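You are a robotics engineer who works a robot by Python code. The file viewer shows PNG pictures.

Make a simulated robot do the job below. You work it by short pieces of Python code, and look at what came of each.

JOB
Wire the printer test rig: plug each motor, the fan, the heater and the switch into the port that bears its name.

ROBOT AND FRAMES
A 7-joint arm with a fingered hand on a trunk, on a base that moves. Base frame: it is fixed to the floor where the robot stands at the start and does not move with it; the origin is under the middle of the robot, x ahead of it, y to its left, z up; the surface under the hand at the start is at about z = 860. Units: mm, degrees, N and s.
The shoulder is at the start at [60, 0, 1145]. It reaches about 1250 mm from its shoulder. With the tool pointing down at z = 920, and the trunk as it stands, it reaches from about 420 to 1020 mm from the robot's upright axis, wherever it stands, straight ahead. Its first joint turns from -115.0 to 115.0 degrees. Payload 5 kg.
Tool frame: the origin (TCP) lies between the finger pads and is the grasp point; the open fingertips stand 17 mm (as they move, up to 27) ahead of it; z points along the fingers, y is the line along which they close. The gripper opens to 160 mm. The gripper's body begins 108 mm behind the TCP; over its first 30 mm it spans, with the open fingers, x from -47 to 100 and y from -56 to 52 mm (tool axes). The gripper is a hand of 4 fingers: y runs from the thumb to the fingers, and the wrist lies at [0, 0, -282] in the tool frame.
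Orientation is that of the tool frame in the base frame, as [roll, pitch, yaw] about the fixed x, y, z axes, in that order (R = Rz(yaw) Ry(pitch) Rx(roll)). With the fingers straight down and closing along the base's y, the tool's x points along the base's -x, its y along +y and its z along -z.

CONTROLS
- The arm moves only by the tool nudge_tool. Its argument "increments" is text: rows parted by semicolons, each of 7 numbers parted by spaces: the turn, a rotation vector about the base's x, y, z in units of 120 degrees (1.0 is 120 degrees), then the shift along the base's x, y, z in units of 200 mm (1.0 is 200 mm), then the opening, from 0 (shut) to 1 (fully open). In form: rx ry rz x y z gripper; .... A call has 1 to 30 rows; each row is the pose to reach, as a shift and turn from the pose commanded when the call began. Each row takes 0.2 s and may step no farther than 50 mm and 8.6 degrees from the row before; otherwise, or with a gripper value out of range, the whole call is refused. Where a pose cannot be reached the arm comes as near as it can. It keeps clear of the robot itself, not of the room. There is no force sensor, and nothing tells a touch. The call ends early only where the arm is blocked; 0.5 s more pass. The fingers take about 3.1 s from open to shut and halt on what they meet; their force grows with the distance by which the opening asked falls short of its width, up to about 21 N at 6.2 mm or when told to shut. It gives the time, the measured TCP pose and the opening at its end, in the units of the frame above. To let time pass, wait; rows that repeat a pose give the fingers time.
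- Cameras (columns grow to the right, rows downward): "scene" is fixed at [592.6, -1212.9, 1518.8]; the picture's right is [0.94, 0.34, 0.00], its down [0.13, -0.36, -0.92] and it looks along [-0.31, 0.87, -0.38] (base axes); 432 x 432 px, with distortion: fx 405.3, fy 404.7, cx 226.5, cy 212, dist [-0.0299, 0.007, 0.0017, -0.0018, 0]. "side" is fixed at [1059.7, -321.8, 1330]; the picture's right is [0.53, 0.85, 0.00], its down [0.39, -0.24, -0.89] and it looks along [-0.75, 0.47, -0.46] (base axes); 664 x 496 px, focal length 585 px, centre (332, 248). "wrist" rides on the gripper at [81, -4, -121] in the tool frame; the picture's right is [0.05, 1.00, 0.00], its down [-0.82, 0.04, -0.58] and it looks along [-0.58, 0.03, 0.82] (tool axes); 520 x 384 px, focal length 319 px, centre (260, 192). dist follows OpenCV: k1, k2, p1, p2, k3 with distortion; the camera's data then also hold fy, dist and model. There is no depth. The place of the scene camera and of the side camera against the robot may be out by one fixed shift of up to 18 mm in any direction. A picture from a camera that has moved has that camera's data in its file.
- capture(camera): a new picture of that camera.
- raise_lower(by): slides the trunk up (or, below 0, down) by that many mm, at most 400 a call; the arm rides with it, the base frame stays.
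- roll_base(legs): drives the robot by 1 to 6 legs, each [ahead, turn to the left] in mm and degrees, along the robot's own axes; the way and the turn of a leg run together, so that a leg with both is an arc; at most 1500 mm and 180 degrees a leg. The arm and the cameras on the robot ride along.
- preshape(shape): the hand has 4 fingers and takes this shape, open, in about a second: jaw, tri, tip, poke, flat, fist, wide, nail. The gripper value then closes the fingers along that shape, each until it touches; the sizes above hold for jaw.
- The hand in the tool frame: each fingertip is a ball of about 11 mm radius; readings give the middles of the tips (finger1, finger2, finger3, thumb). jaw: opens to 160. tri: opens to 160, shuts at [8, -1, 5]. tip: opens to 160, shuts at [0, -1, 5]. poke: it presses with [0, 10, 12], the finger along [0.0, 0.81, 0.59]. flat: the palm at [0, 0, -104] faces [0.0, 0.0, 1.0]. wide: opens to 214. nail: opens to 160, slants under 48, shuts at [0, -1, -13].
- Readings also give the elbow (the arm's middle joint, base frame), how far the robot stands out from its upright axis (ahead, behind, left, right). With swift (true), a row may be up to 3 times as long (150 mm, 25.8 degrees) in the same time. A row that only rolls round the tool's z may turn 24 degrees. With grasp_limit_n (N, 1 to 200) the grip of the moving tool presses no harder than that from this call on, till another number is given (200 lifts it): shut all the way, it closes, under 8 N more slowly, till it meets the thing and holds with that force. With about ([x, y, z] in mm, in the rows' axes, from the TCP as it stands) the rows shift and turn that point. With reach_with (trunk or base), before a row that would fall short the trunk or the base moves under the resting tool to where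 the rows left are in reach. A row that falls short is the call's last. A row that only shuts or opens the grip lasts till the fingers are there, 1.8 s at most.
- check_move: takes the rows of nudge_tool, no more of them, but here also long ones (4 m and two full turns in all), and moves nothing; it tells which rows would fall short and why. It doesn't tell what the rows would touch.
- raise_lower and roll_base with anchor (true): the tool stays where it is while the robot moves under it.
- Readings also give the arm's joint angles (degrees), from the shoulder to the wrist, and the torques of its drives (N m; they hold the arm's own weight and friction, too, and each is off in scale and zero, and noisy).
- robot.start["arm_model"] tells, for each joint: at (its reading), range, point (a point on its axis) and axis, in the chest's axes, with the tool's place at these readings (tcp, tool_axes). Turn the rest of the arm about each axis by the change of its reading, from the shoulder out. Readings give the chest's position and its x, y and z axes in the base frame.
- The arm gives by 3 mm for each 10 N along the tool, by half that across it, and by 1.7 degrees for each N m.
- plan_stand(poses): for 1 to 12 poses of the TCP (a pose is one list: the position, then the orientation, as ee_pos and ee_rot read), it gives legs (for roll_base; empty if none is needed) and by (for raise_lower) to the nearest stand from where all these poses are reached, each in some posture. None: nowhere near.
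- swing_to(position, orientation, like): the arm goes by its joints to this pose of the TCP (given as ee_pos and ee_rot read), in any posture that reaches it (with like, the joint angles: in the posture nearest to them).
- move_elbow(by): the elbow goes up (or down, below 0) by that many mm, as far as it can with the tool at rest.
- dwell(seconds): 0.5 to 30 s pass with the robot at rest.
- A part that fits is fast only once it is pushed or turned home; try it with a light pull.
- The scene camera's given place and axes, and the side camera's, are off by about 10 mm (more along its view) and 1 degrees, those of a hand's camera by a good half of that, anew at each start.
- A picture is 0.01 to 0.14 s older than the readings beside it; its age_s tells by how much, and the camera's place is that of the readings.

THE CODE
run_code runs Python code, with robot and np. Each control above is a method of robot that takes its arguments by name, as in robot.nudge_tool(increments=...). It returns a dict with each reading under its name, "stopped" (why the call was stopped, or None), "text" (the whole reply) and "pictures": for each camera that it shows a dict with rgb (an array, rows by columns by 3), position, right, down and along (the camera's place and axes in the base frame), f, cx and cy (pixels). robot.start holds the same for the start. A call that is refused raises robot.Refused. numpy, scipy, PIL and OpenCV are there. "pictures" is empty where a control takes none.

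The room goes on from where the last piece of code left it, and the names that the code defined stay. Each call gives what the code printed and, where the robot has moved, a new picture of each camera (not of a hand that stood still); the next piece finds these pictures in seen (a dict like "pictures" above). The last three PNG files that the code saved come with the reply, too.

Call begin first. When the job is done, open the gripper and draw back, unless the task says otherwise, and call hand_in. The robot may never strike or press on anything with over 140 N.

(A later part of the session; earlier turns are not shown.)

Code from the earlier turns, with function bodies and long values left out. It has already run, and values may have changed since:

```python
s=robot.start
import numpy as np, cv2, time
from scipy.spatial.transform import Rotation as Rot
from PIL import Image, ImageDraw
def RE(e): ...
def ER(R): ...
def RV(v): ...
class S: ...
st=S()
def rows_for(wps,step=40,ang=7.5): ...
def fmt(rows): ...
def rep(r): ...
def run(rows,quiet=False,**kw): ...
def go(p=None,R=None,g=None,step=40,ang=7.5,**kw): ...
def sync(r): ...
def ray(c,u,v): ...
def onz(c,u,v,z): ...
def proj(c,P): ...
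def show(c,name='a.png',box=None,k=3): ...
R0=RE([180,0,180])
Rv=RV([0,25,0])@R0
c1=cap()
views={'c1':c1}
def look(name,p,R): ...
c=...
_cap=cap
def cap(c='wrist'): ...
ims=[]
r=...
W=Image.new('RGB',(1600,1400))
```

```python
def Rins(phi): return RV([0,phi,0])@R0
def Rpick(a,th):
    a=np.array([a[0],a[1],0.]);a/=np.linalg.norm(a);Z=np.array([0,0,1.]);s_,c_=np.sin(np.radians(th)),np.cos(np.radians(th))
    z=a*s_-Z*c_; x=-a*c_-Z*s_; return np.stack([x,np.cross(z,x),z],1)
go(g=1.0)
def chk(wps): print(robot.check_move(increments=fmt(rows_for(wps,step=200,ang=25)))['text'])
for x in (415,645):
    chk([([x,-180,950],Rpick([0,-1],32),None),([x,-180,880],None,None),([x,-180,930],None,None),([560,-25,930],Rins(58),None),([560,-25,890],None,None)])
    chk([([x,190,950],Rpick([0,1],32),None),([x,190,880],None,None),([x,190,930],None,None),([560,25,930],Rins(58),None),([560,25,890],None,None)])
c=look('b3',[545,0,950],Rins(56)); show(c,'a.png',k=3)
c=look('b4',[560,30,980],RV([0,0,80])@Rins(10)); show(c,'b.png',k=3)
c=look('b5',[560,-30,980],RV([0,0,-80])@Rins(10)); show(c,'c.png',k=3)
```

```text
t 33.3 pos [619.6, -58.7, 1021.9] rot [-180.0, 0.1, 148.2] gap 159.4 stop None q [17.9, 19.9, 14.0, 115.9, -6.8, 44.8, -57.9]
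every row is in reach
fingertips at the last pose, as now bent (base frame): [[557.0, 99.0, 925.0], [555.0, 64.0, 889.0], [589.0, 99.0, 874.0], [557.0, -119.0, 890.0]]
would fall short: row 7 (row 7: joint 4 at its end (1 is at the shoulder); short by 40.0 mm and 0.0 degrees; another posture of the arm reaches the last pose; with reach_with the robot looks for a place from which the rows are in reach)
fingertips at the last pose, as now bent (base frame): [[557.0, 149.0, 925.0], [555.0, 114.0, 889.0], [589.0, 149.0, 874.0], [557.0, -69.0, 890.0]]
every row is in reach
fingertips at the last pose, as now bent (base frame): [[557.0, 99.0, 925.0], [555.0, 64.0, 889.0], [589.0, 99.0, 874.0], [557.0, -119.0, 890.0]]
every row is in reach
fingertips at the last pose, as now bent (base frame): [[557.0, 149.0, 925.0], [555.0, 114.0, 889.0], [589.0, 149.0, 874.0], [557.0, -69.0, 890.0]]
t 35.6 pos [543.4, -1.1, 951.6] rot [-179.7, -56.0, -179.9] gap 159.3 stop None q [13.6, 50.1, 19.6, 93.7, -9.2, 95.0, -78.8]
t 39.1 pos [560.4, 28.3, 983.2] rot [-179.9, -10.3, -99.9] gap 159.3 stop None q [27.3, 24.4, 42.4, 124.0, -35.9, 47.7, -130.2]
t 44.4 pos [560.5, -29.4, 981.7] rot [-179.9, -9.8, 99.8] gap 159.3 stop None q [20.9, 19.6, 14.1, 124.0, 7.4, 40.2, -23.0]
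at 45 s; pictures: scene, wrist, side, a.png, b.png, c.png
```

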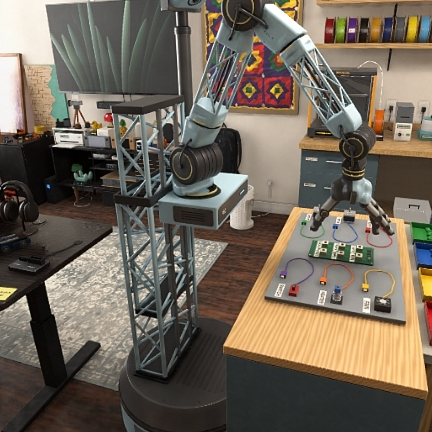

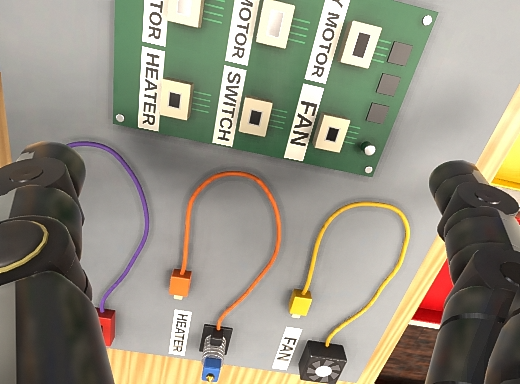

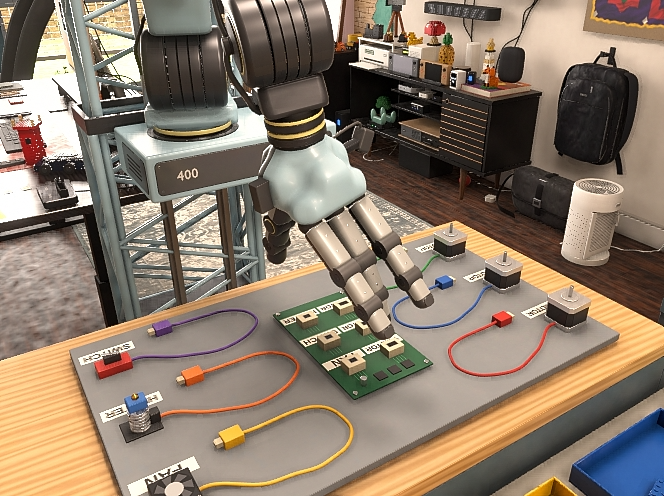

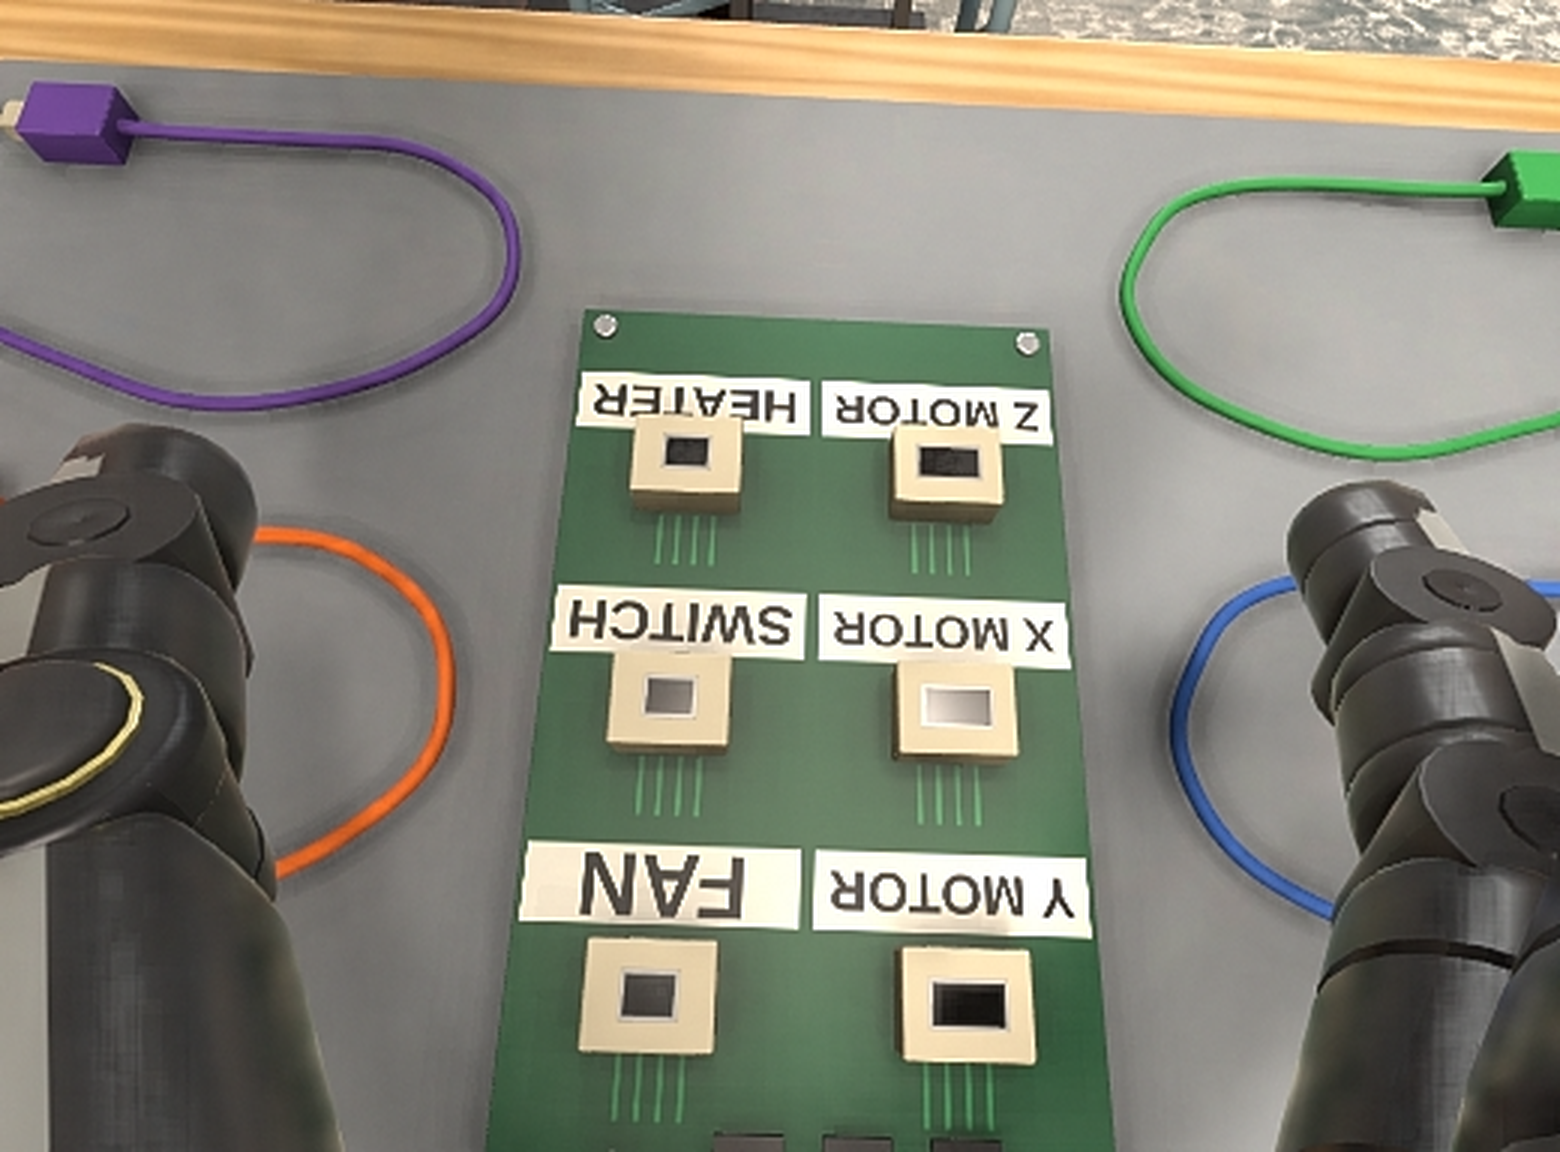

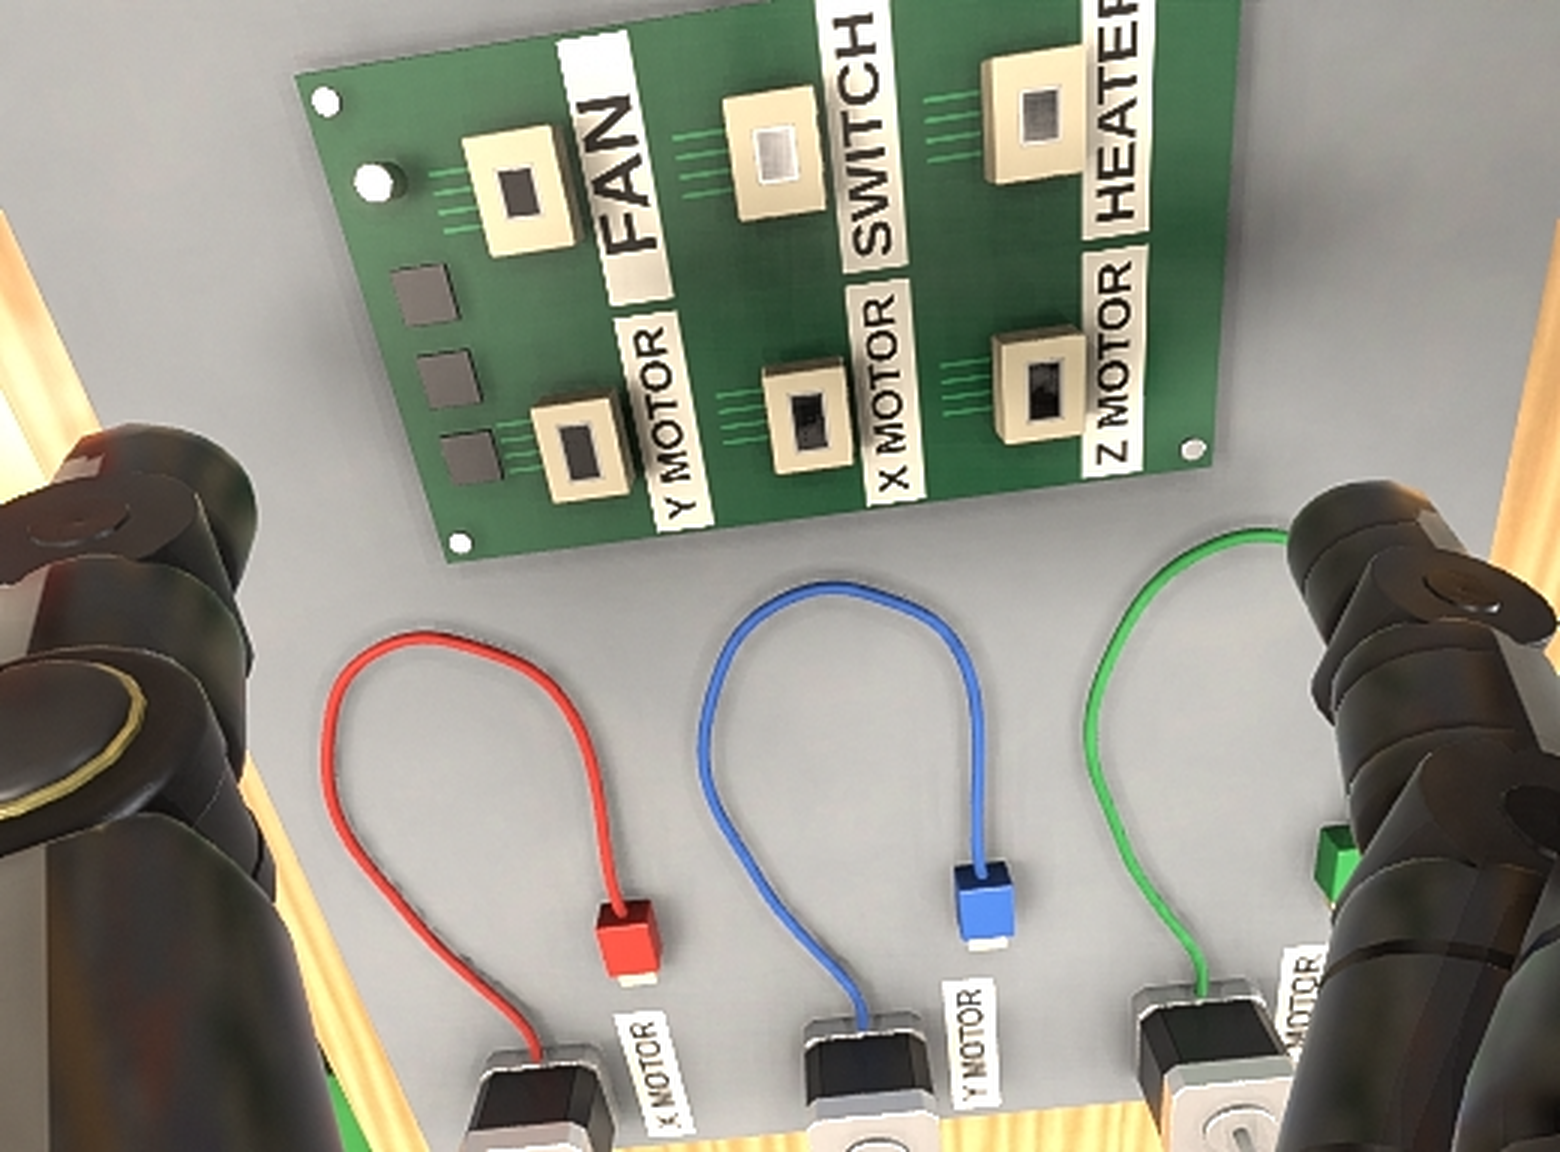

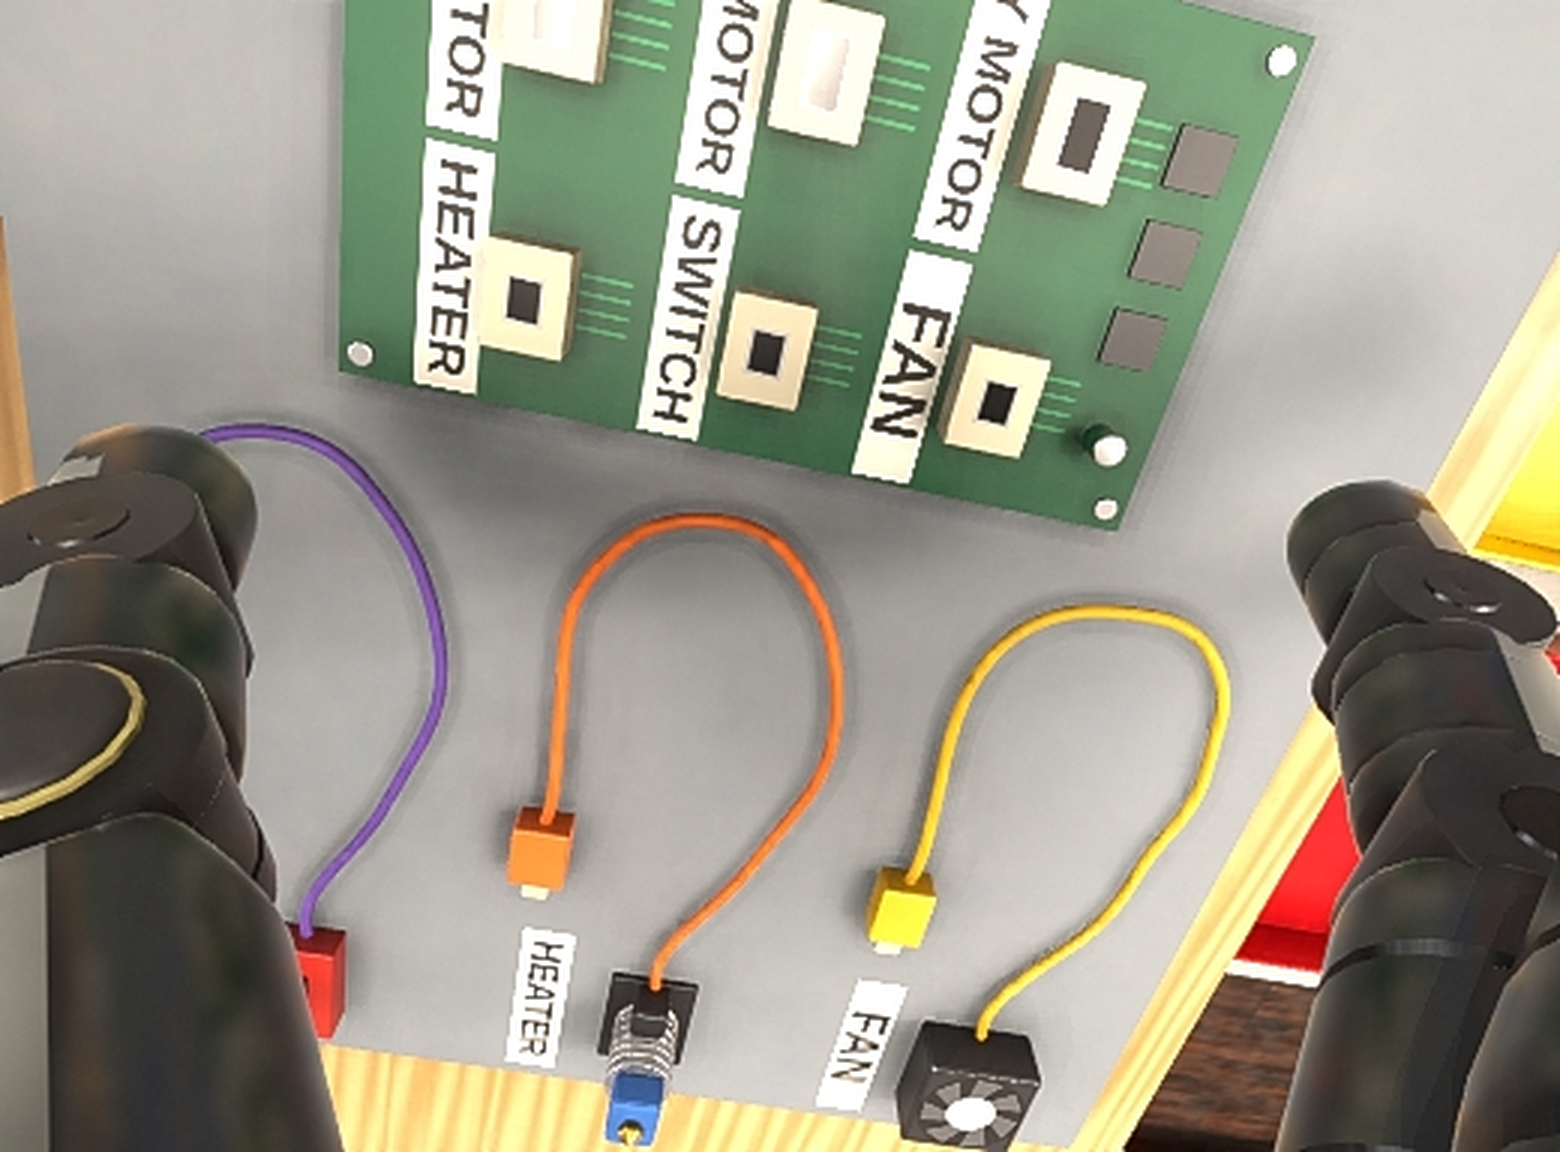

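```python
from scipy.optimize import least_squares
obs={'b1':(3,dict(H=(677,248),Z=(953,261),S=(671,513),X=(936,523),F=(667,752),Y=(919,761),nm=(549,29),np=(1095,57),fp=(1015,914),fm=(553,902))),
'b2':(3,dict(H=(677,147),Z=(995,161),S=(682,422),X=(950,432),F=(687,622),Y=(918,631),fp=(996,727),fm=(592,716))),
'b3':(3,dict(H=(686,452),Z=(949,461),S=(671,695),X=(956,706),F=(649,994),Y=(969,1004),nm=(585,309),np=(1049,330))),
'b4':(3,dict(H=(1039,115),Z=(1044,390),S=(776,154),X=(810,421),F=(519,192),Y=(581,452),fm=(295,74),fp=(448,563),np=(1212,465))),
'b5':(3,dict(H=(524,300),S=(766,353),F=(997,403),X=(826,75),Y=(1084,134),nm=(339,371),fm=(1117,530),fp=(1316,38))),
'c1':(3,dict(H=(718,391),Z=(868,398),S=(715,531),X=(859,537),F=(711,663),Y=(852,669),nm=(652,272),np=(944,285),fp=(912,763),fm=(644,752))),
'm':(2.5,dict(H=(116,285),Z=(263,290),X=(269,427),Y=(276,555),nm=(55,168),np=(345,182),fp=(357,644)))}
names=['H','Z','S','X','F','Y','nm','np','fp','fm']
Rc0=np.stack([[0.051,0.9987,0.0],[-0.8155,0.0417,-0.5773],[-0.577,0.030,0.816]],1); U,_,Vt=np.linalg.svd(Rc0); Rc0=U@Vt
tc0=np.array([81,-4.7,-120.6])
for k,c in views.items():
    print(k,c['ee_pos']-c['cp'],Rot.from_matrix(c['ee_R']@c['cR'].T).as_rotvec(degrees=True))
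def mkcam(p,R,tc,Rc,f=318.9):
    M=R@Rc; return dict(position=p+R@tc,right=M[:,0],down=M[:,1],along=M[:,2],f=f,cx=260.,cy=192.)
vk=list(obs)
def unpack(x):
    return tc0+x[:3],RV(x[3:6])@Rc0,x[6:9],x[9:12],x[12:42].reshape(10,3),x[42:].reshape(-1,6)
def res(x):
    tc,Rc,dp,dr,P,E=unpack(x); r=[]
    for i,k in enumerate(vk):
        c=views[k]; p=c['cp']+dp+E[i,:3]; R=RV(E[i,3:])@RV(dr)@c['cR']; cam=mkcam(p,R,tc,Rc)
        for n,uv in obs[k][1].items(): r+=list((proj(cam,P[names.index(n)])-np.array(uv)/obs[k][0])/0.3)
        r+=list(E[i,:3]/0.5)+list(E[i,3:]/0.15)
        r+=list((p-c['ee_pos'])/1.0)+list(Rot.from_matrix(R@c['ee_R'].T).as_rotvec(degrees=True)/0.25)
    r+=list(x[:3]/5)+list(x[3:6]/0.7)
    return np.array(r)
P0=np.array([onz(c1,*(np.array(obs['c1'][1][n])/3),875) for n in names])
x0=np.r_[np.zeros(12),P0.ravel(),np.zeros(6*len(vk))]
so=least_squares(res,x0); tc,Rc,dp,dr,P,E=unpack(so.x)
print(so.cost,len(so.fun),tc,so.x[3:6],dp,dr);print(P);print(E)
print(np.sqrt(np.diag(np.linalg.inv(so.jac.T@so.jac)))[:15])
```

```text
c1 [2.6 1.2 2.2] [-0.45 -0.2   0.21]
m [1.  0.3 3.5] [-0.27 -0.    0.23]
b1 [1.5 1.7 1.6] [0.18 0.   0.12]
b2 [ 1.6 -0.9  2.2] [-0.2 -0.2 -0. ]
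b3 [-1.6 -1.1  1.6] [-0.17 -0.    0.35]
b4 [ 0.4 -1.7  3.2] [-0.31 -0.05  0.12]
b5 [0.5 0.6 1.7] [-0.21  0.06 -0.18]
53.76119635999835 210 [  79.27   -3.58 -117.79] [ 0.15 -0.45  0.57] [0.86 0.01 2.29] [-0.19 -0.12  0.14]
[[500.66 -21.7  895.49]
 [500.54  35.83 895.47]
 [555.16 -21.56 895.93]
 [555.18  35.7  895.66]
 [609.83 -21.51 895.65]
 [609.81  36.13 895.7 ]
 [456.1  -50.37 883.17]
 [455.89  64.88 882.4 ]
 [654.1   64.89 883.6 ]
 [654.07 -49.85 884.3 ]]
[[ 0.39  1.35 -0.76  0.19  0.09  0.03]
 [ 0.3  -0.36  0.1   0.02 -0.03 -0.08]
 [-0.95 -0.91 -0.52 -0.07  0.04  0.12]
 [-0.16 -1.03  0.28 -0.12  0.03 -0.1 ]
 [-0.51  0.35  0.34  0.04  0.07 -0.11]
 [ 0.89  0.62  0.1  -0.01 -0.19  0.09]
 [ 0.04 -0.01  0.45 -0.06 -0.01  0.06]]
[0.53 0.48 0.73 0.11 0.12 0.17 0.42 0.42 0.42 0.1  0.11 0.11 0.48 0.48 0.83]
at 45 s; pictures: none, as the robot has not moved
```

```python
def camM(c): return np.stack([c['right'],c['down'],c['along']],1)
def res2(x,mode):
    P=x[6:36].reshape(10,3); r=[]
    for k in vk:
        c=views[k]
        if mode=='given': cam=mkcam(c['position'],camM(c),x[:3],RV(x[3:6]))
        elif mode=='ee': cam=mkcam(c['ee_pos'],c['ee_R'],tc0+x[:3],RV(x[3:6])@Rc0)
        else: cam=mkcam(c['cp']+dp,RV(dr)@c['cR'],tc0+x[:3],RV(x[3:6])@Rc0)
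        for n,uv in obs[k][1].items(): r+=list((proj(cam,P[names.index(n)])-np.array(uv)/obs[k][0]))
    return np.array(r)
for mode in ['given','ee','cmd']:
    so2=least_squares(res2,np.r_[np.zeros(6),P0.ravel()],args=(mode,)); print(mode,np.sqrt(np.mean(so2.fun**2)),so2.x[:6],so2.x[6:12])
print(views['b5']['right'],views['b5']['position'],repr(float(views['b5']['right'][0])))
```

```text
given 0.815662830386443 [ 0.75 -1.55  6.05 -0.46 -0.4  -0.13] [500.68 -22.46 891.3  499.98  35.17 891.65]
ee 0.5741022285681207 [-2.23  0.53  0.96  0.06 -0.28  0.5 ] [500.92 -21.97 897.14 500.87  35.4  897.36]
cmd 1.0408776189738125 [ 0.85  0.51  3.07 -0.06 -0.91  0.58] [499.85 -21.81 893.44 499.62  36.39 893.81]
[0.97 0.22 0.01] [ 547.5   27.8 1115.5] 0.9748
at 45 s; pictures: none, as the robot has not moved
```

```python
cams={}
for i,k in enumerate(vk):
    c=views[k]; cams[k]=mkcam(c['cp']+dp+E[i,:3],RV(E[i,3:])@RV(dr)@c['cR'],tc,Rc); cams[k]['rgb']=c['rgb']
def bp(k,pts,z,sc=3): print(np.array([onz(cams[k],u/sc,v/sc,z) for u,v in pts]))
bp('b1',[(616,468),(728,470),(727,558),(616,555)],895.7)
bp('b3',[(587,937),(719,940),(715,1054),(579,1050)],895.7)
bp('b3',[(620,968),(680,969),(677,1020),(617,1019)],895.7)
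bp('b3',[(929,979),(1008,981),(1011,1031),(929,1029)],895.7)
bp('b3',[(527,841),(801,849),(799,929),(519,920),(815,850),(1087,858),(1092,938),(813,930)],883.5)
bp('b1',[(555,119),(814,132),(810,208),(555,194)],883.5)
def tri(lst):
    A=np.zeros((3,3));b=np.zeros(3)
    for c,u,v in lst:
        d=ray(c,u,v);M=np.eye(3)-np.outer(d,d);A+=M;b+=M@c['position']
    return np.linalg.solve(A,b)
# label corner on the plate
print(tri([(cams['b4'],993/3,979/3),(cams['m'],768/2.5,352/2.5)]),tri([(cams['b4'],944/3,981/3),(cams['m'],766/2.5,392/2.5)]))
for n,(u,v) in dict(purple=(283,112),orange=(299,421),yellow=(313,698),green=(1318,158),blue=(1276,461)).items(): print(n,onz(cams['c1'],u/3,v/3,895))
print('red',onz(cams['m'],664/2.5,615/2.5,895))
```

```text
[[546.03 -33.64 895.7 ]
 [545.49  -9.68 895.7 ]
 [564.64  -9.29 895.7 ]
 [564.92 -33.46 895.7 ]]
[[600.6  -33.58 895.7 ]
 [600.4   -9.47 895.7 ]
 [619.19  -9.2  895.7 ]
 [619.2  -33.13 895.7 ]]
[[605.66 -27.12 895.7 ]
 [605.51 -16.27 895.7 ]
 [613.93 -16.25 895.7 ]
 [614.06 -26.91 895.7 ]]
[[605.89  28.99 895.7 ]
 [605.82  43.43 895.7 ]
 [614.08  43.54 895.7 ]
 [614.15  28.8  895.7 ]]
[[583.13 -49.28 883.5 ]
 [582.92   5.77 883.5 ]
 [598.07   5.72 883.5 ]
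 [598.05 -49.04 883.5 ]
 [583.03   8.6  883.5 ]
 [582.83  63.82 883.5 ]
 [598.01  63.58 883.5 ]
 [598.17   8.47 883.5 ]]
[[473.72 -49.1  883.5 ]
 [473.8    5.97 883.5 ]
 [489.22   5.84 883.5 ]
 [488.79 -49.13 883.5 ]]
[516.83 241.3  879.48] [533.54 241.79 878.02]
purple [ 407.21 -183.88  895.  ]
orange [ 518.8  -184.01  895.  ]
yellow [ 631.07 -184.27  895.  ]
green [405.74 198.5  895.  ]
blue [518.26 198.78 895.  ]
red [630.54 201.63 895.  ]
at 45 s; pictures: none, as the robot has not moved
```

```python
from scipy.ndimage import map_coordinates, gaussian_filter
def rect(x0,x1,y0,y1,z):
    c=[np.array(q,float) for q in [(x0,y0,z),(x0,y1,z),(x1,y1,z),(x1,y0,z)]]
    return [(c[i],c[(i+1)%4]) for i in range(4)]
def sample(segs,n=6,m=0.12):
    P=[];T=[]
    for a,b in segs:
        for f in np.linspace(m,1-m,n): P.append(a+(b-a)*f); T.append((b-a)/np.linalg.norm(b-a))
    return np.array(P),np.array(T)
def edges(cam,P,T,w=3.0,thr=12,img=None):
    img=cam['rgb'].astype(np.float32) if img is None else img
    if img.ndim==2: img=img[...,None]
    uv=proj(cam,P); t=proj(cam,P+T*0.5)-uv; t/=np.linalg.norm(t,axis=1)[:,None]; n=np.stack([-t[:,1],t[:,0]],1)
    ss=np.arange(-w-1,w+1.01,0.25)
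    pr=0
    for o in (-1,0,1):
        q=uv[:,None,:]+n[:,None,:]*ss[None,:,None]+t[:,None,:]*o
        pr=pr+np.stack([map_coordinates(img[...,ch],[q[...,1]-.5,q[...,0]-.5],order=1,mode='nearest') for ch in range(img.shape[2])],-1)/3
    g=np.linalg.norm(pr[:,6:]-pr[:,:-6],axis=-1); sg=ss[3:-3]
    gw=g*np.exp(-0.5*(sg/(w*1.0))**2)
    j=gw.argmax(1); off=np.zeros(len(P)); ok=np.zeros(len(P),bool)
    for i in range(len(P)):
        k=j[i]
        while 0<k<len(sg)-1 and max(g[i,k-1],g[i,k+1])>g[i,k]: k+=1 if g[i,k+1]>g[i,k-1] else -1
        if 1<k<len(sg)-2 and g[i,k]>thr:
            a,b,c=g[i,k-2],g[i,k],g[i,k+2]; d=0.5*(a-c)/(a-2*b+c-1e-6)*0.5
            off[i]=sg[k]+np.clip(d,-.5,.5); ok[i]=True
    H,W=img.shape[:2]
    ok&=(uv[:,0]>4)&(uv[:,0]<W-4)&(uv[:,1]>4)&(uv[:,1]<H-4)&((P-cam['position'])@cam['along']>20)
    return uv+n*off[:,None],n,ok
def draw(cam,segs,name='a.png',box=None,k=3,pts=None,ret=False,col=(255,0,255)):
    H,W=cam['rgb'].shape[:2]; box=box or (0,0,W,H); box=tuple(int(b) for b in box)
    im=Image.fromarray(cam['rgb']).crop(box); im=im.resize((int(im.width*k),int(im.height*k)),Image.BICUBIC); d=ImageDraw.Draw(im)
    for sg in segs:
        q=(proj(cam,np.array([sg[0],sg[1]]))-box[:2])*k; d.line([tuple(q[0]),tuple(q[1])],fill=sg[2] if len(sg)>2 else col,width=1)
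    if pts is not None:
        for q in (np.array(pts)-box[:2])*k: d.ellipse([q[0]-2,q[1]-2,q[0]+2,q[1]+2],fill=(0,255,255))
    if ret: return im
    im.save(name)
# board params: x0,px,yc,hy,ztop,zpcb,wx,wy,lab0,lab1,laby0,laby1,pcbx0,pcbx1,pcbhy
B0=np.array([500.6,54.6,7.15,28.7,895.7,883.5,9.4,12.0,-26.9,-11.7,1.4,56.4,456,654.1,57.5])
def bsegs(B,sides=False):
    x0,px,yc,hy,zt,zp,wx,wy,l0,l1,ly0,ly1,p0,p1,ph=B; S_=[]
    for i in range(3):
        x=x0+px*i
        for sg in (-1,1):
            y=yc+sg*hy; S_+=rect(x-wx,x+wx,y-wy,y+wy,zt)
            S_+=rect(x+l0,x+l1,yc+sg*ly0,yc+sg*ly1,zp)[:3] 
    r=rect(p0,p1,yc-ph,yc+ph,zp); S_+=[r[0],r[2]]
    for a,b in (r[1],r[3]):
        for f0,f1 in ((0,.08),(.18,.35),(.45,.62),(.73,1)): S_.append((a+(b-a)*f0,a+(b-a)*f1))
    return S_
def darkmask(cam,uv):
    im=cam['rgb'].astype(int); dk=((im.max(2)<95)&((im[...,1]-im[...,0])<14)).astype(np.uint8)
    dk=cv2.morphologyEx(dk,cv2.MORPH_OPEN,np.ones((9,9),np.uint8)); 
    n,lab,stt,_=cv2.connectedComponentsWithStats(dk); dk=np.isin(lab,[i for i in range(1,n) if stt[i,4]>900]).astype(np.uint8)
    dk=cv2.dilate(dk,np.ones((9,9),np.uint8)); H,W=dk.shape
    return dk[np.clip(uv[:,1].astype(int),0,H-1),np.clip(uv[:,0].astype(int),0,W-1)]>0
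def pert(cam,e):
    # rotation (deg, about a point 150 mm ahead) and shift in base axes
    c=dict(cam); Rr=RV(e[3:]); piv=cam['position']+150*cam['along']
    c['position']=piv+Rr@(cam['position']-piv)+e[:3]
    for a in ('right','down','along'): c[a]=Rr@cam[a]
    return c
B=B0.copy(); ks=['b1','b2','b3','b4','b5','c1','m']; Ee=np.zeros((len(ks),6))
for it,w in enumerate((2.5,1.5,1.5)):
    P_,T_=sample(bsegs(B)); M_={}
    for i,k in enumerate(ks):
        cm=pert(cams[k],Ee[i]); q,n,ok=edges(cm,P_,T_,w,thr=30); ok&=~darkmask(cm,q); M_[k]=(q,n,ok)
    def f(x):
        P_,_=sample(bsegs(x[:15])); r=[]
        for i,k in enumerate(ks):
            q,n,ok=M_[k]; e=x[15+6*i:21+6*i]; r.append((((proj(pert(cams[k],e),P_)-q)*n).sum(1))[ok]/0.3); r.append(e/np.array([.3,.3,.3,.1,.1,.1]))
        r.append((x[[0,1,2,4]]-B0[[0,1,2,4]])/0.02)
        return np.concatenate(r)
    so=least_squares(f,np.r_[B,Ee.ravel()],loss='cauchy'); B=so.x[:15]; Ee=so.x[15:].reshape(-1,6)
    print(np.median(abs(so.fun))*0.3,B)
print(Ee)
for i,k in enumerate(ks): cams[k]=pert(cams[k],Ee[i])
draw(cams['b3'],bsegs(B),box=(150,90,390,384),k=5)
```

```text
0.10776691550790914 [500.6   54.59   7.15  28.75 895.7  883.82   9.38  11.84 -26.97 -11.89   1.42  56.29 456.04 654.47  57.62]
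0.10241746272728491 [500.6   54.59   7.15  28.75 895.7  883.85   9.37  11.84 -26.98 -11.9  561.94  56.29 456.03 654.45  57.62]
0.100669449403621 [ 500.6    54.59    7.15   28.75  895.7   883.57    9.37   11.84  -26.31  -12.62 5359.83   56.36  455.91  654.62   57.7 ]
[[-0.13 -0.01  0.18 -0.04  0.02 -0.07]
 [ 0.   -0.05  0.35  0.09  0.09 -0.12]
 [-0.07 -0.09  0.34  0.06  0.14 -0.05]
 [ 0.03 -0.29  0.35 -0.    0.02 -0.1 ]
 [ 0.08 -0.1   0.24  0.06  0.05 -0.1 ]
 [-0.02  0.04 -0.25 -0.01  0.   -0.12]
 [-0.01 -0.97  0.09  0.16 -0.02 -0.07]]
at 45 s; pictures: a.png
```

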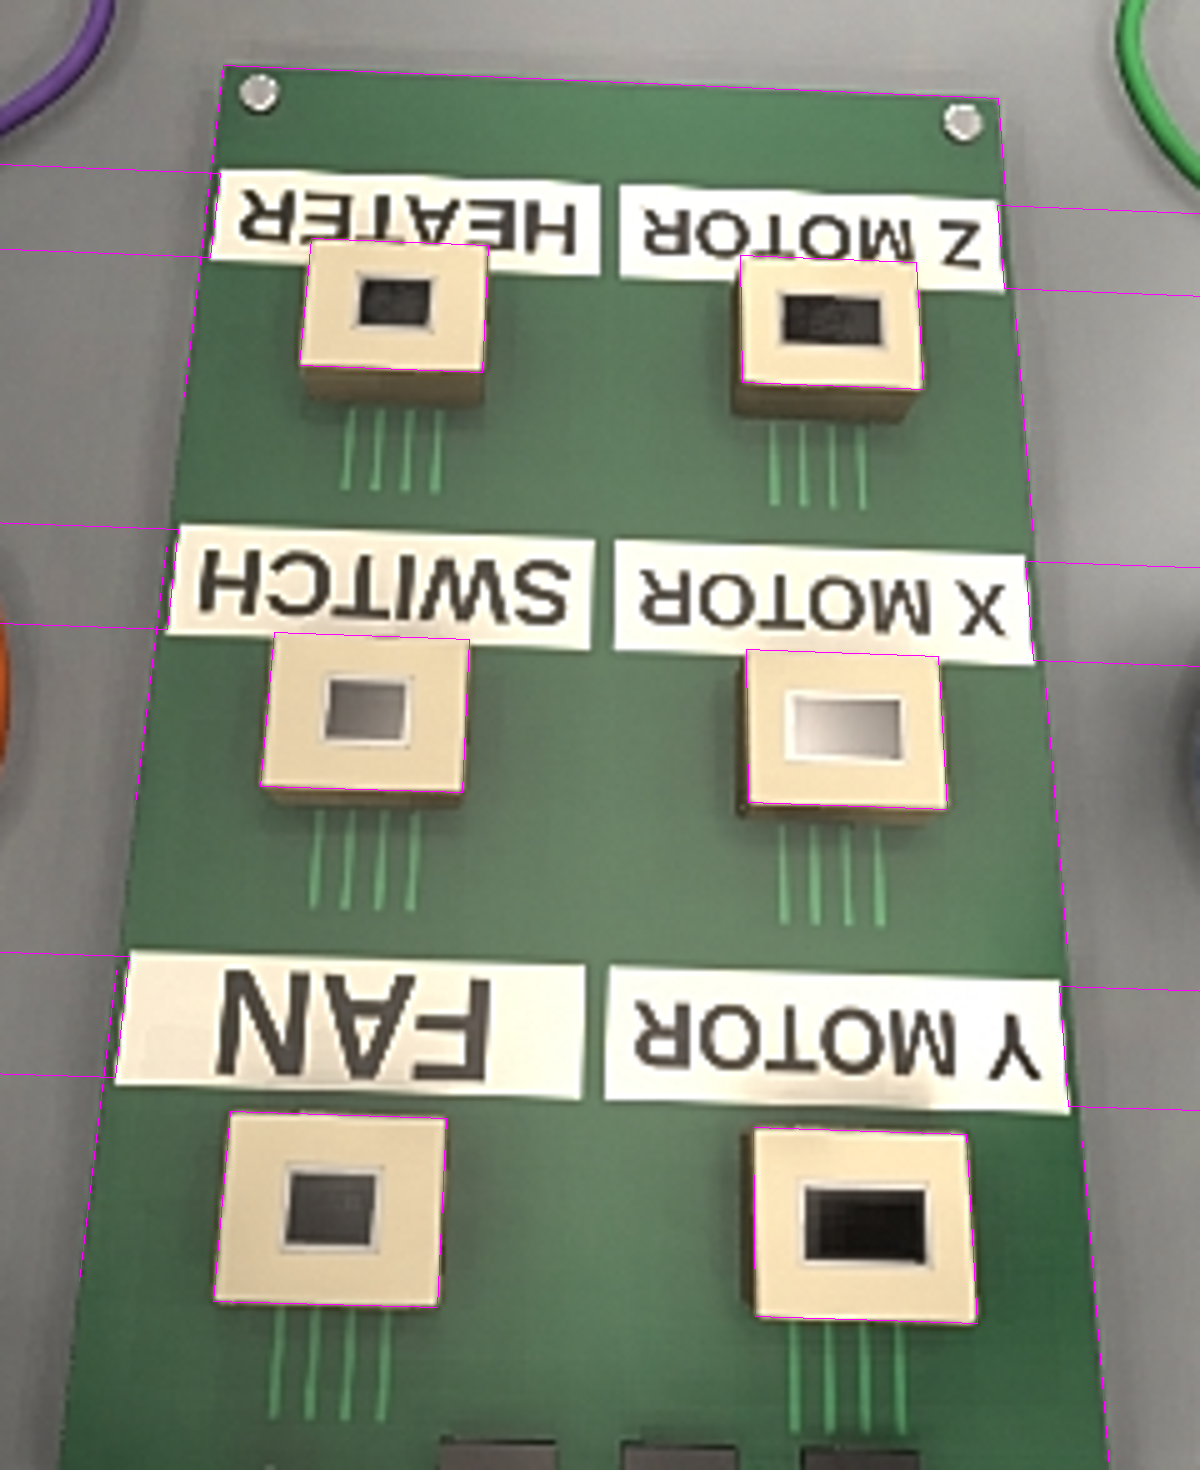

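```python
def bsegs(B):
    x0,px,yc,hy,zt,zp,wx,wy,l0,l1,ly0,ly1,p0,p1,ph=B; S_=[]
    for i in range(3):
        x=x0+px*i
        for sg in (-1,1):
            y=yc+sg*hy; S_+=rect(x-wx,x+wx,y-wy,y+wy,zt)
            S_+=rect(x+l0,x+l1,yc+sg*ly0,yc+sg*ly1,zp)
    r=rect(p0,p1,yc-ph,yc+ph,zp); S_+=[r[0],r[2]]
    for a,b in (r[1],r[3]):
        for f0,f1 in ((0,.08),(.18,.35),(.45,.62),(.73,1)): S_.append((a+(b-a)*f0,a+(b-a)*f1))
    return S_
B=np.array([500.6,54.59,7.15,28.75,895.7,883.82,9.38,11.84,-26.97,-11.89,1.42,56.29,456.04,654.47,57.62]); Ee[:]=0
for it,w in enumerate((2,1.5)):
    P_,T_=sample(bsegs(B)); M_={}
    for i,k in enumerate(ks):
        cm=pert(cams[k],Ee[i]); q,n,ok=edges(cm,P_,T_,w,thr=30); ok&=~darkmask(cm,q); M_[k]=(q,n,ok)
    so=least_squares(f,np.r_[B,Ee.ravel()],loss='cauchy'); B=so.x[:15]; Ee=so.x[15:].reshape(-1,6)
    print(np.median(abs(so.fun))*0.3,B)
for i,k in enumerate(ks): cams[k]=pert(cams[k],Ee[i])
PB,TB=sample(bsegs(B))
def prior(c,wm=0.6):
    p=(c['cp']+dp)*(1-wm)+c['ee_pos']*wm; Rm=RV(dr)@c['cR']; Rm=RV(wm*Rot.from_matrix(c['ee_R']@Rm.T).as_rotvec(degrees=True))@Rm
    cm=mkcam(p,Rm,tc,Rc); cm['rgb']=c['rgb']; return cm
def track(c,cm=None,PT=None,quiet=False,ws=(4,2.5,1.5,1.5)):
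    cm0=cm or prior(c); e=np.zeros(6); Pm,Tm=PT or (PB,TB)
    for w in ws:
        cc=pert(cm0,e); q,n,ok=edges(cc,Pm,Tm,w,thr=30); ok&=~darkmask(cc,q)
        ff=lambda x: np.r_[((proj(pert(cm0,x),Pm)-q)*n).sum(1)[ok]/(0.2*w),x/np.array([1,1,1,.25,.25,.25])]
        so=least_squares(ff,e,loss='cauchy'); e=so.x
    if not quiet: print('track',e,ok.sum(),'med',np.median(abs(so.fun[:-6]))*0.2*w if ok.sum() else None)
    return pert(cm0,e)
po=np.array([518.8,-184,887.])
def camaim(P,R,dist,dv=-40):
    M=R@Rc; d=M[:,2]+M[:,1]*dv/319; d/=np.linalg.norm(d); return P-d*dist-R@tc
W=Image.new('RGB',(1800,600))
for i,(nm,R,dist) in enumerate([('o1',Rpick([0,-1],-30),190),('o2',Rpick([0,-1],15),215),('o3',RV([0,0,-20])@Rins(0),200)]):
    p=camaim(po,R,dist,-50); print(p); p[2]=max(p[2],950)
    c=look(nm,p,R); cm=prior(c); cams[nm]=cm; u,v=proj(cm,po)
    W.paste(draw(cm,[],box=(u-50,v-50,u+50,v+50),k=6,ret=True),(600*i,0))
W.save('a.png')
```

```text
0.1050662523271824 [500.6   54.59   7.15  28.76 895.7  883.9    9.37  11.84 -26.98 -11.91   1.39  56.28 456.02 654.43  57.62]
0.1032027320147369 [500.6   54.59   7.15  28.76 895.7  883.91   9.37  11.84 -26.99 -11.91   1.39  56.28 456.02 654.42  57.62]
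[ 519.3  -204.34  935.03]
t 46.3 pos [518.0, -201.2, 949.3] rot [179.9, -30.2, 90.0] gap 159.3 stop None q [48.1, 30.5, 13.6, 117.2, 22.1, 53.2, -51.7]
[ 518.9  -147.76  953.98]
t 48.5 pos [517.6, -148.7, 954.9] rot [179.9, 15.1, 90.1] gap 159.3 stop None q [11.1, 18.2, 2.0, 131.9, -31.2, 31.2, 17.9]
[ 508.67 -179.95  947.7 ]
t 51.4 pos [509.6, -181.1, 951.0] rot [-179.9, -0.1, 160.0] gap 159.3 stop None q [46.8, 21.6, 28.4, 129.0, -18.8, 33.3, -74.2]
at 52 s; pictures: scene, wrist, side, a.png
```

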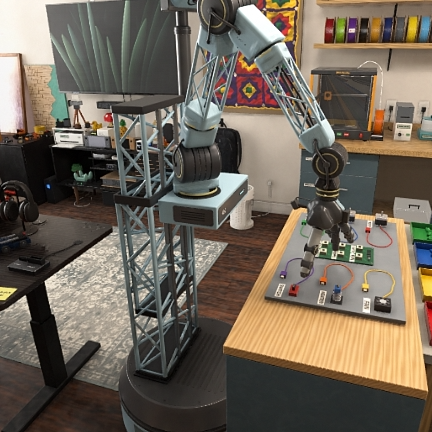

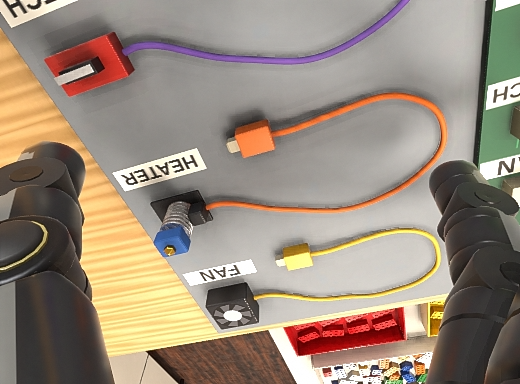

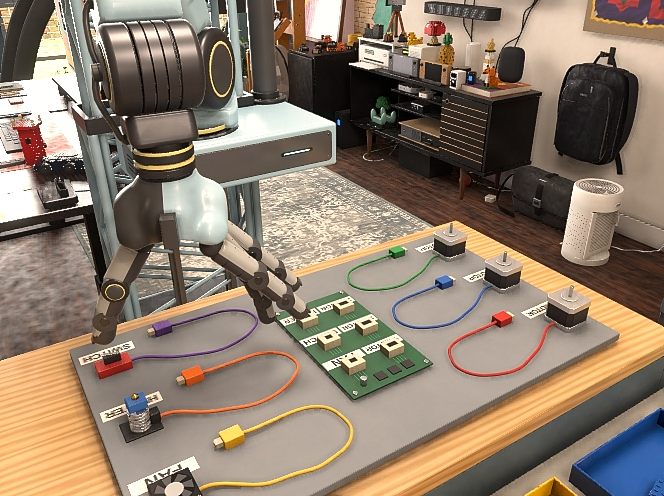

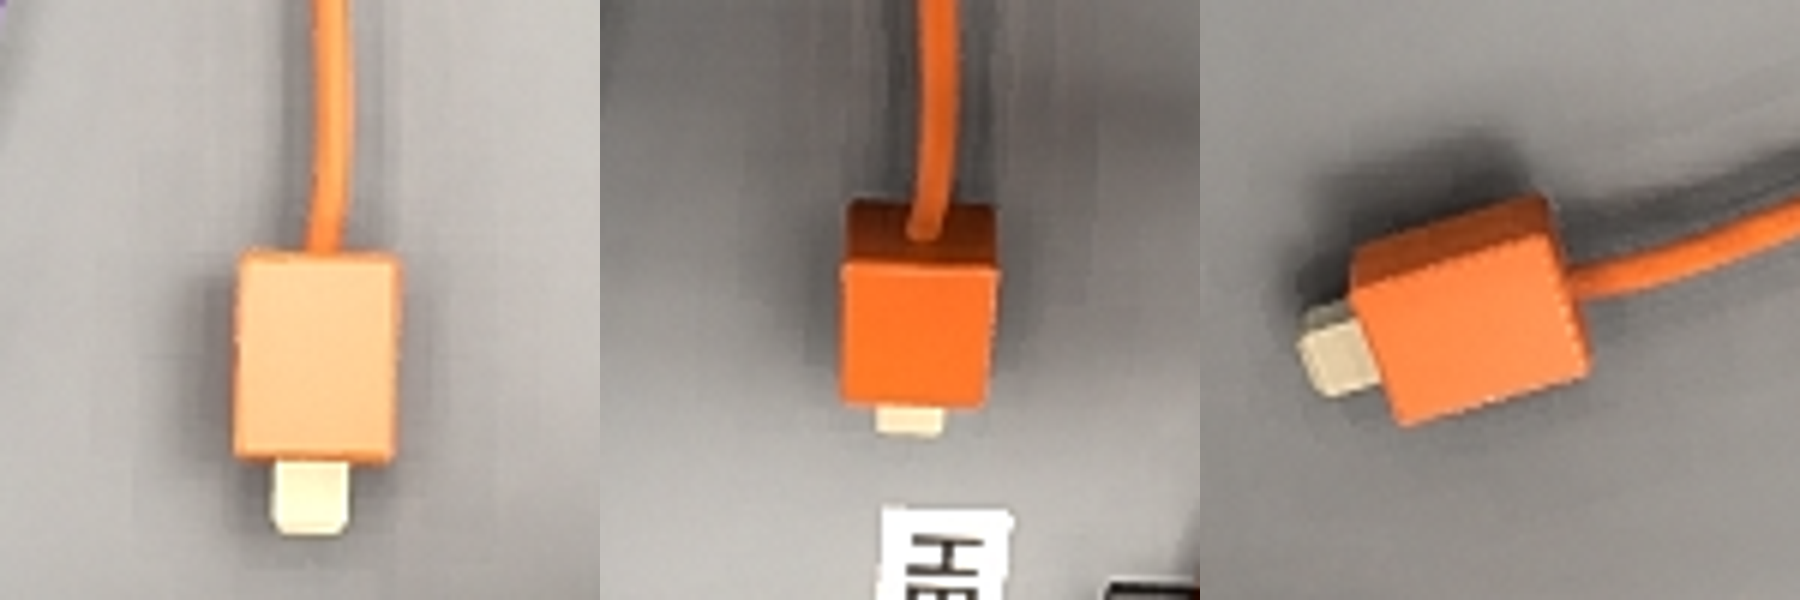

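```python
import itertools
def boxedges(c0,R,h,eye,sil=False):
    out=[];e=R.T@(eye-c0)
    for ax in range(3):
        o=[a for a in range(3) if a!=ax]
        for s1,s2 in itertools.product((-1,1),(-1,1)):
            v1=s1*e[o[0]]>h[o[0]]; v2=s2*e[o[1]]>h[o[1]]
            if (v1!=v2) or (v1 and v2 and not sil): out.append((ax,s1,s2,v1!=v2))
    return out
def boxseg(c0,R,h,ed,rr=0.0):
    out=[]
    for ax,s1,s2,sl in ed:
        o=[a for a in range(3) if a!=ax]; a=np.zeros(3); a[o[0]]=s1*(h[o[0]]-rr); a[o[1]]=s2*(h[o[1]]-rr); b=a.copy(); a[ax]=-h[ax]; b[ax]=h[ax]
        out.append((c0+R@a,c0+R@b))
    return out
def lieR(yaw):  # columns: axis to the tip, width, up
    return RV([0,0,yaw])
def plugsegs(cam,c0,R,h,pin=(8,3.9,2.7)):
    S_=boxseg(c0,R,h,boxedges(c0,R,h,cam['position']))
    hp=np.array([pin[0]/2,pin[1],pin[2]]); cp=c0+R[:,0]*(h[0]+hp[0])
    return S_+[(a,b,(0,0,255)) for a,b in boxseg(cp,R,hp,boxedges(cp,R,hp,cam['position']))]
def fitlie(cl,x0,free=True,h0=None,ws=(4,2.5,1.5,1.5)):
    x=np.r_[x0,np.zeros(3*len(cl))]
    for w in ws:
        M=[]
        for i,cm in enumerate(cl):
            c0=x[:3]+x[7+3*i:10+3*i]
            ed=boxedges(c0,lieR(x[3]),x[4:7],cm['position']); P_,T_=sample(boxseg(c0,lieR(x[3]),x[4:7],ed),8,.15)
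            q,n,ok=edges(cm,P_,T_,w,thr=20); M.append((ed,q,n,ok))
        def ff(x):
            r=[]
            for i,(cm,(ed,q,n,ok)) in enumerate(zip(cl,M)):
                P_,_=sample(boxseg(x[:3]+x[7+3*i:10+3*i],lieR(x[3]),x[4:7],ed),8,.15); r.append(((proj(cm,P_)-q)*n).sum(1)[ok]/(0.25*w))
            r.append(x[7:]/0.3)
            if not free: r.append((x[4:7]-x0[4:7])/0.02); r.append([(x[2]-x0[2])/0.3])
            return np.concatenate(r)
        so=least_squares(ff,x,loss='cauchy'); x=so.x
    return x
cl=[cams[k] for k in ('o1','o2','o3','b5')]
x=fitlie(cl,np.array([518.8,-184,887,-90,10.2,8,6.5])); print(x)
W=Image.new('RGB',(1600,400))
for i,cm in enumerate(cl):
    u,v=proj(cm,x[:3]); W.paste(draw(cm,plugsegs(cm,x[:3]+x[7+3*i:10+3*i],lieR(x[3]),x[4:7]),box=(u-33,v-33,u+33,v+33),k=6,ret=True),(400*i,0))
W.save('a.png')
print(tri([(cams['o2'],*(proj(cams['o2'],po).astype(int)-50+np.array([882-600,508])/6)),(cams['b5'],525/3,928/3),(cams['o3'],197.5,148.5)]))
```

```text
[ 520.01 -183.43  888.13  -89.78   10.38    8.06    5.2    -0.16   -0.     -0.02    0.45   -0.07   -0.2    -2.2     0.08    0.09    0.03   -0.01
    0.08]
[ 517.56 -228.16  877.97]
at 52 s; pictures: a.png
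```

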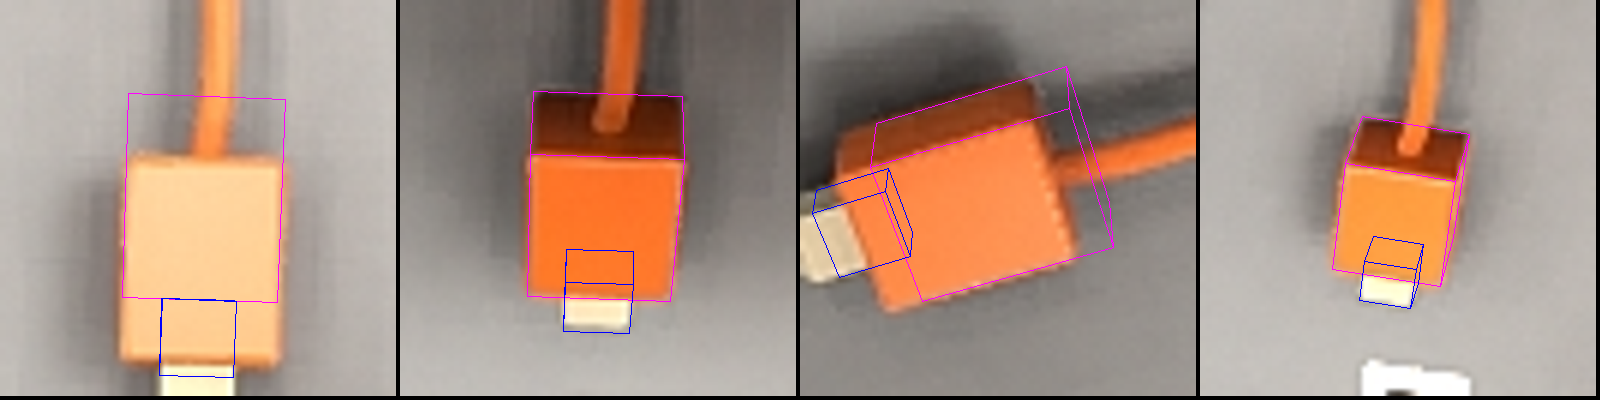

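```python
def cr(k,u,v):
    o=(proj(cams[k],po)-50).astype(int); return (cams[k],o[0]+u/6,o[1]+v/6)
top=tri([cr('o1',317,355),cr('o2',318,335),cr('o3',270,327),(cams['b5'],538/3,862/3)]); print(top)
x=fitlie(cl,np.array([*(top-[0,0,6]),-90,10.2,8,6.0])); print(x)
W=Image.new('RGB',(1600,400))
for i,cm in enumerate(cl):
    u,v=proj(cm,x[:3]); W.paste(draw(cm,plugsegs(cm,x[:3]+x[7+3*i:10+3*i],lieR(x[3]),x[4:7]),box=(u-33,v-33,u+33,v+33),k=6,ret=True),(400*i,0))
W.save('a.png')
print(tri([cr('o2',282,508),(cams['b5'],525/3,928/3)]))
```

```text
[ 520.12 -188.87  887.52]
[ 520.15 -188.25  883.09  -90.16   10.71    8.33    5.35   -0.06   -1.37    0.04    0.49   -0.03   -0.55    0.02    0.08    0.09   -0.77    0.02
    0.  ]
[ 517.74 -222.27  883.18]
at 52 s; pictures: a.png
```

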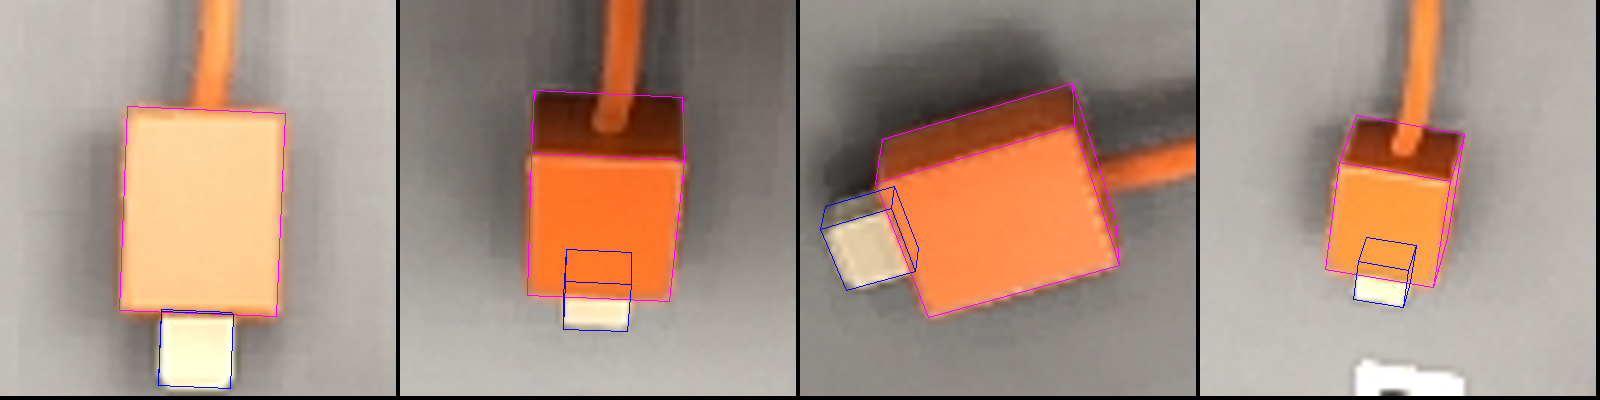

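```python
go([520,-160,960],Rpick([0,-1],0))
for g in [0.2,0.1,0.06,0.03,0.01,0.0,0.06,0.2]:
    r=go(g=g,quiet=True); r=robot.dwell(seconds=1.0); print(g,r['finger_gap'],r['fingertips'],r['joint torques'])
```

```text
t 54.2 pos [520.4, -159.5, 961.7] rot [180.0, 0.0, 89.9] gap 159.3 stop None q [31.0, 18.8, 13.3, 128.4, -7.9, 33.5, -11.7]
0.2 32.7 [[30.1, 125.1, -14.6], [0.5, 26.9, 6.1], [-30.1, 125.2, -15.6], [-0.1, -29.3, 3.8]] [-0.53, -18.78, 0.62, -12.07, 0.18, -0.05, 0.12]
0.1 15.6 [[29.9, 122.5, -11.7], [-0.5, 18.2, 6.5], [-30.0, 123.5, -13.7], [-0.2, -21.8, 3.8]] [-0.67, -18.91, 1.0, -11.72, 0.18, 0.14, 0.09]
0.06 9.2 [[29.6, 125.2, -15.4], [-0.1, 15.5, 6.4], [-29.5, 121.0, -11.2], [0.5, -17.5, 4.0]] [0.36, -17.98, 0.87, -11.67, 0.25, 0.0, 0.15]
0.03 4.5 [[30.5, 125.0, -14.7], [-0.5, 11.9, 5.5], [-30.1, 118.8, -10.1], [0.1, -15.8, 3.8]] [-0.08, -18.98, 0.56, -11.6, 0.25, -0.06, 0.19]
0.01 0.0 [[29.7, 98.8, 2.8], [0.1, 6.8, 6.1], [-30.1, 95.7, 3.2], [-0.2, -10.6, 3.1]] [-0.05, -19.25, 0.6, -11.47, 0.29, -0.1, 0.19]
0.0 0.0 [[30.8, 94.1, 4.9], [0.1, 6.8, 6.1], [-30.0, 93.8, 4.9], [-0.2, -10.6, 3.1]] [-0.81, -18.85, 0.38, -11.28, 0.16, -0.02, 0.18]
0.06 8.6 [[30.2, 123.6, -15.0], [0.2, 16.4, 7.4], [-29.6, 124.8, -15.4], [0.0, -17.0, 3.2]] [-0.28, -18.97, 0.02, -12.01, 0.08, -0.13, 0.18]
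0.2 30.5 [[30.2, 123.6, -15.0], [0.4, 27.5, 7.1], [-29.6, 124.8, -15.4], [-0.1, -27.8, 4.2]] [0.36, -18.95, 0.33, -11.69, 0.2, 0.04, 0.15]
at 73 s; pictures: scene, wrist, side
```

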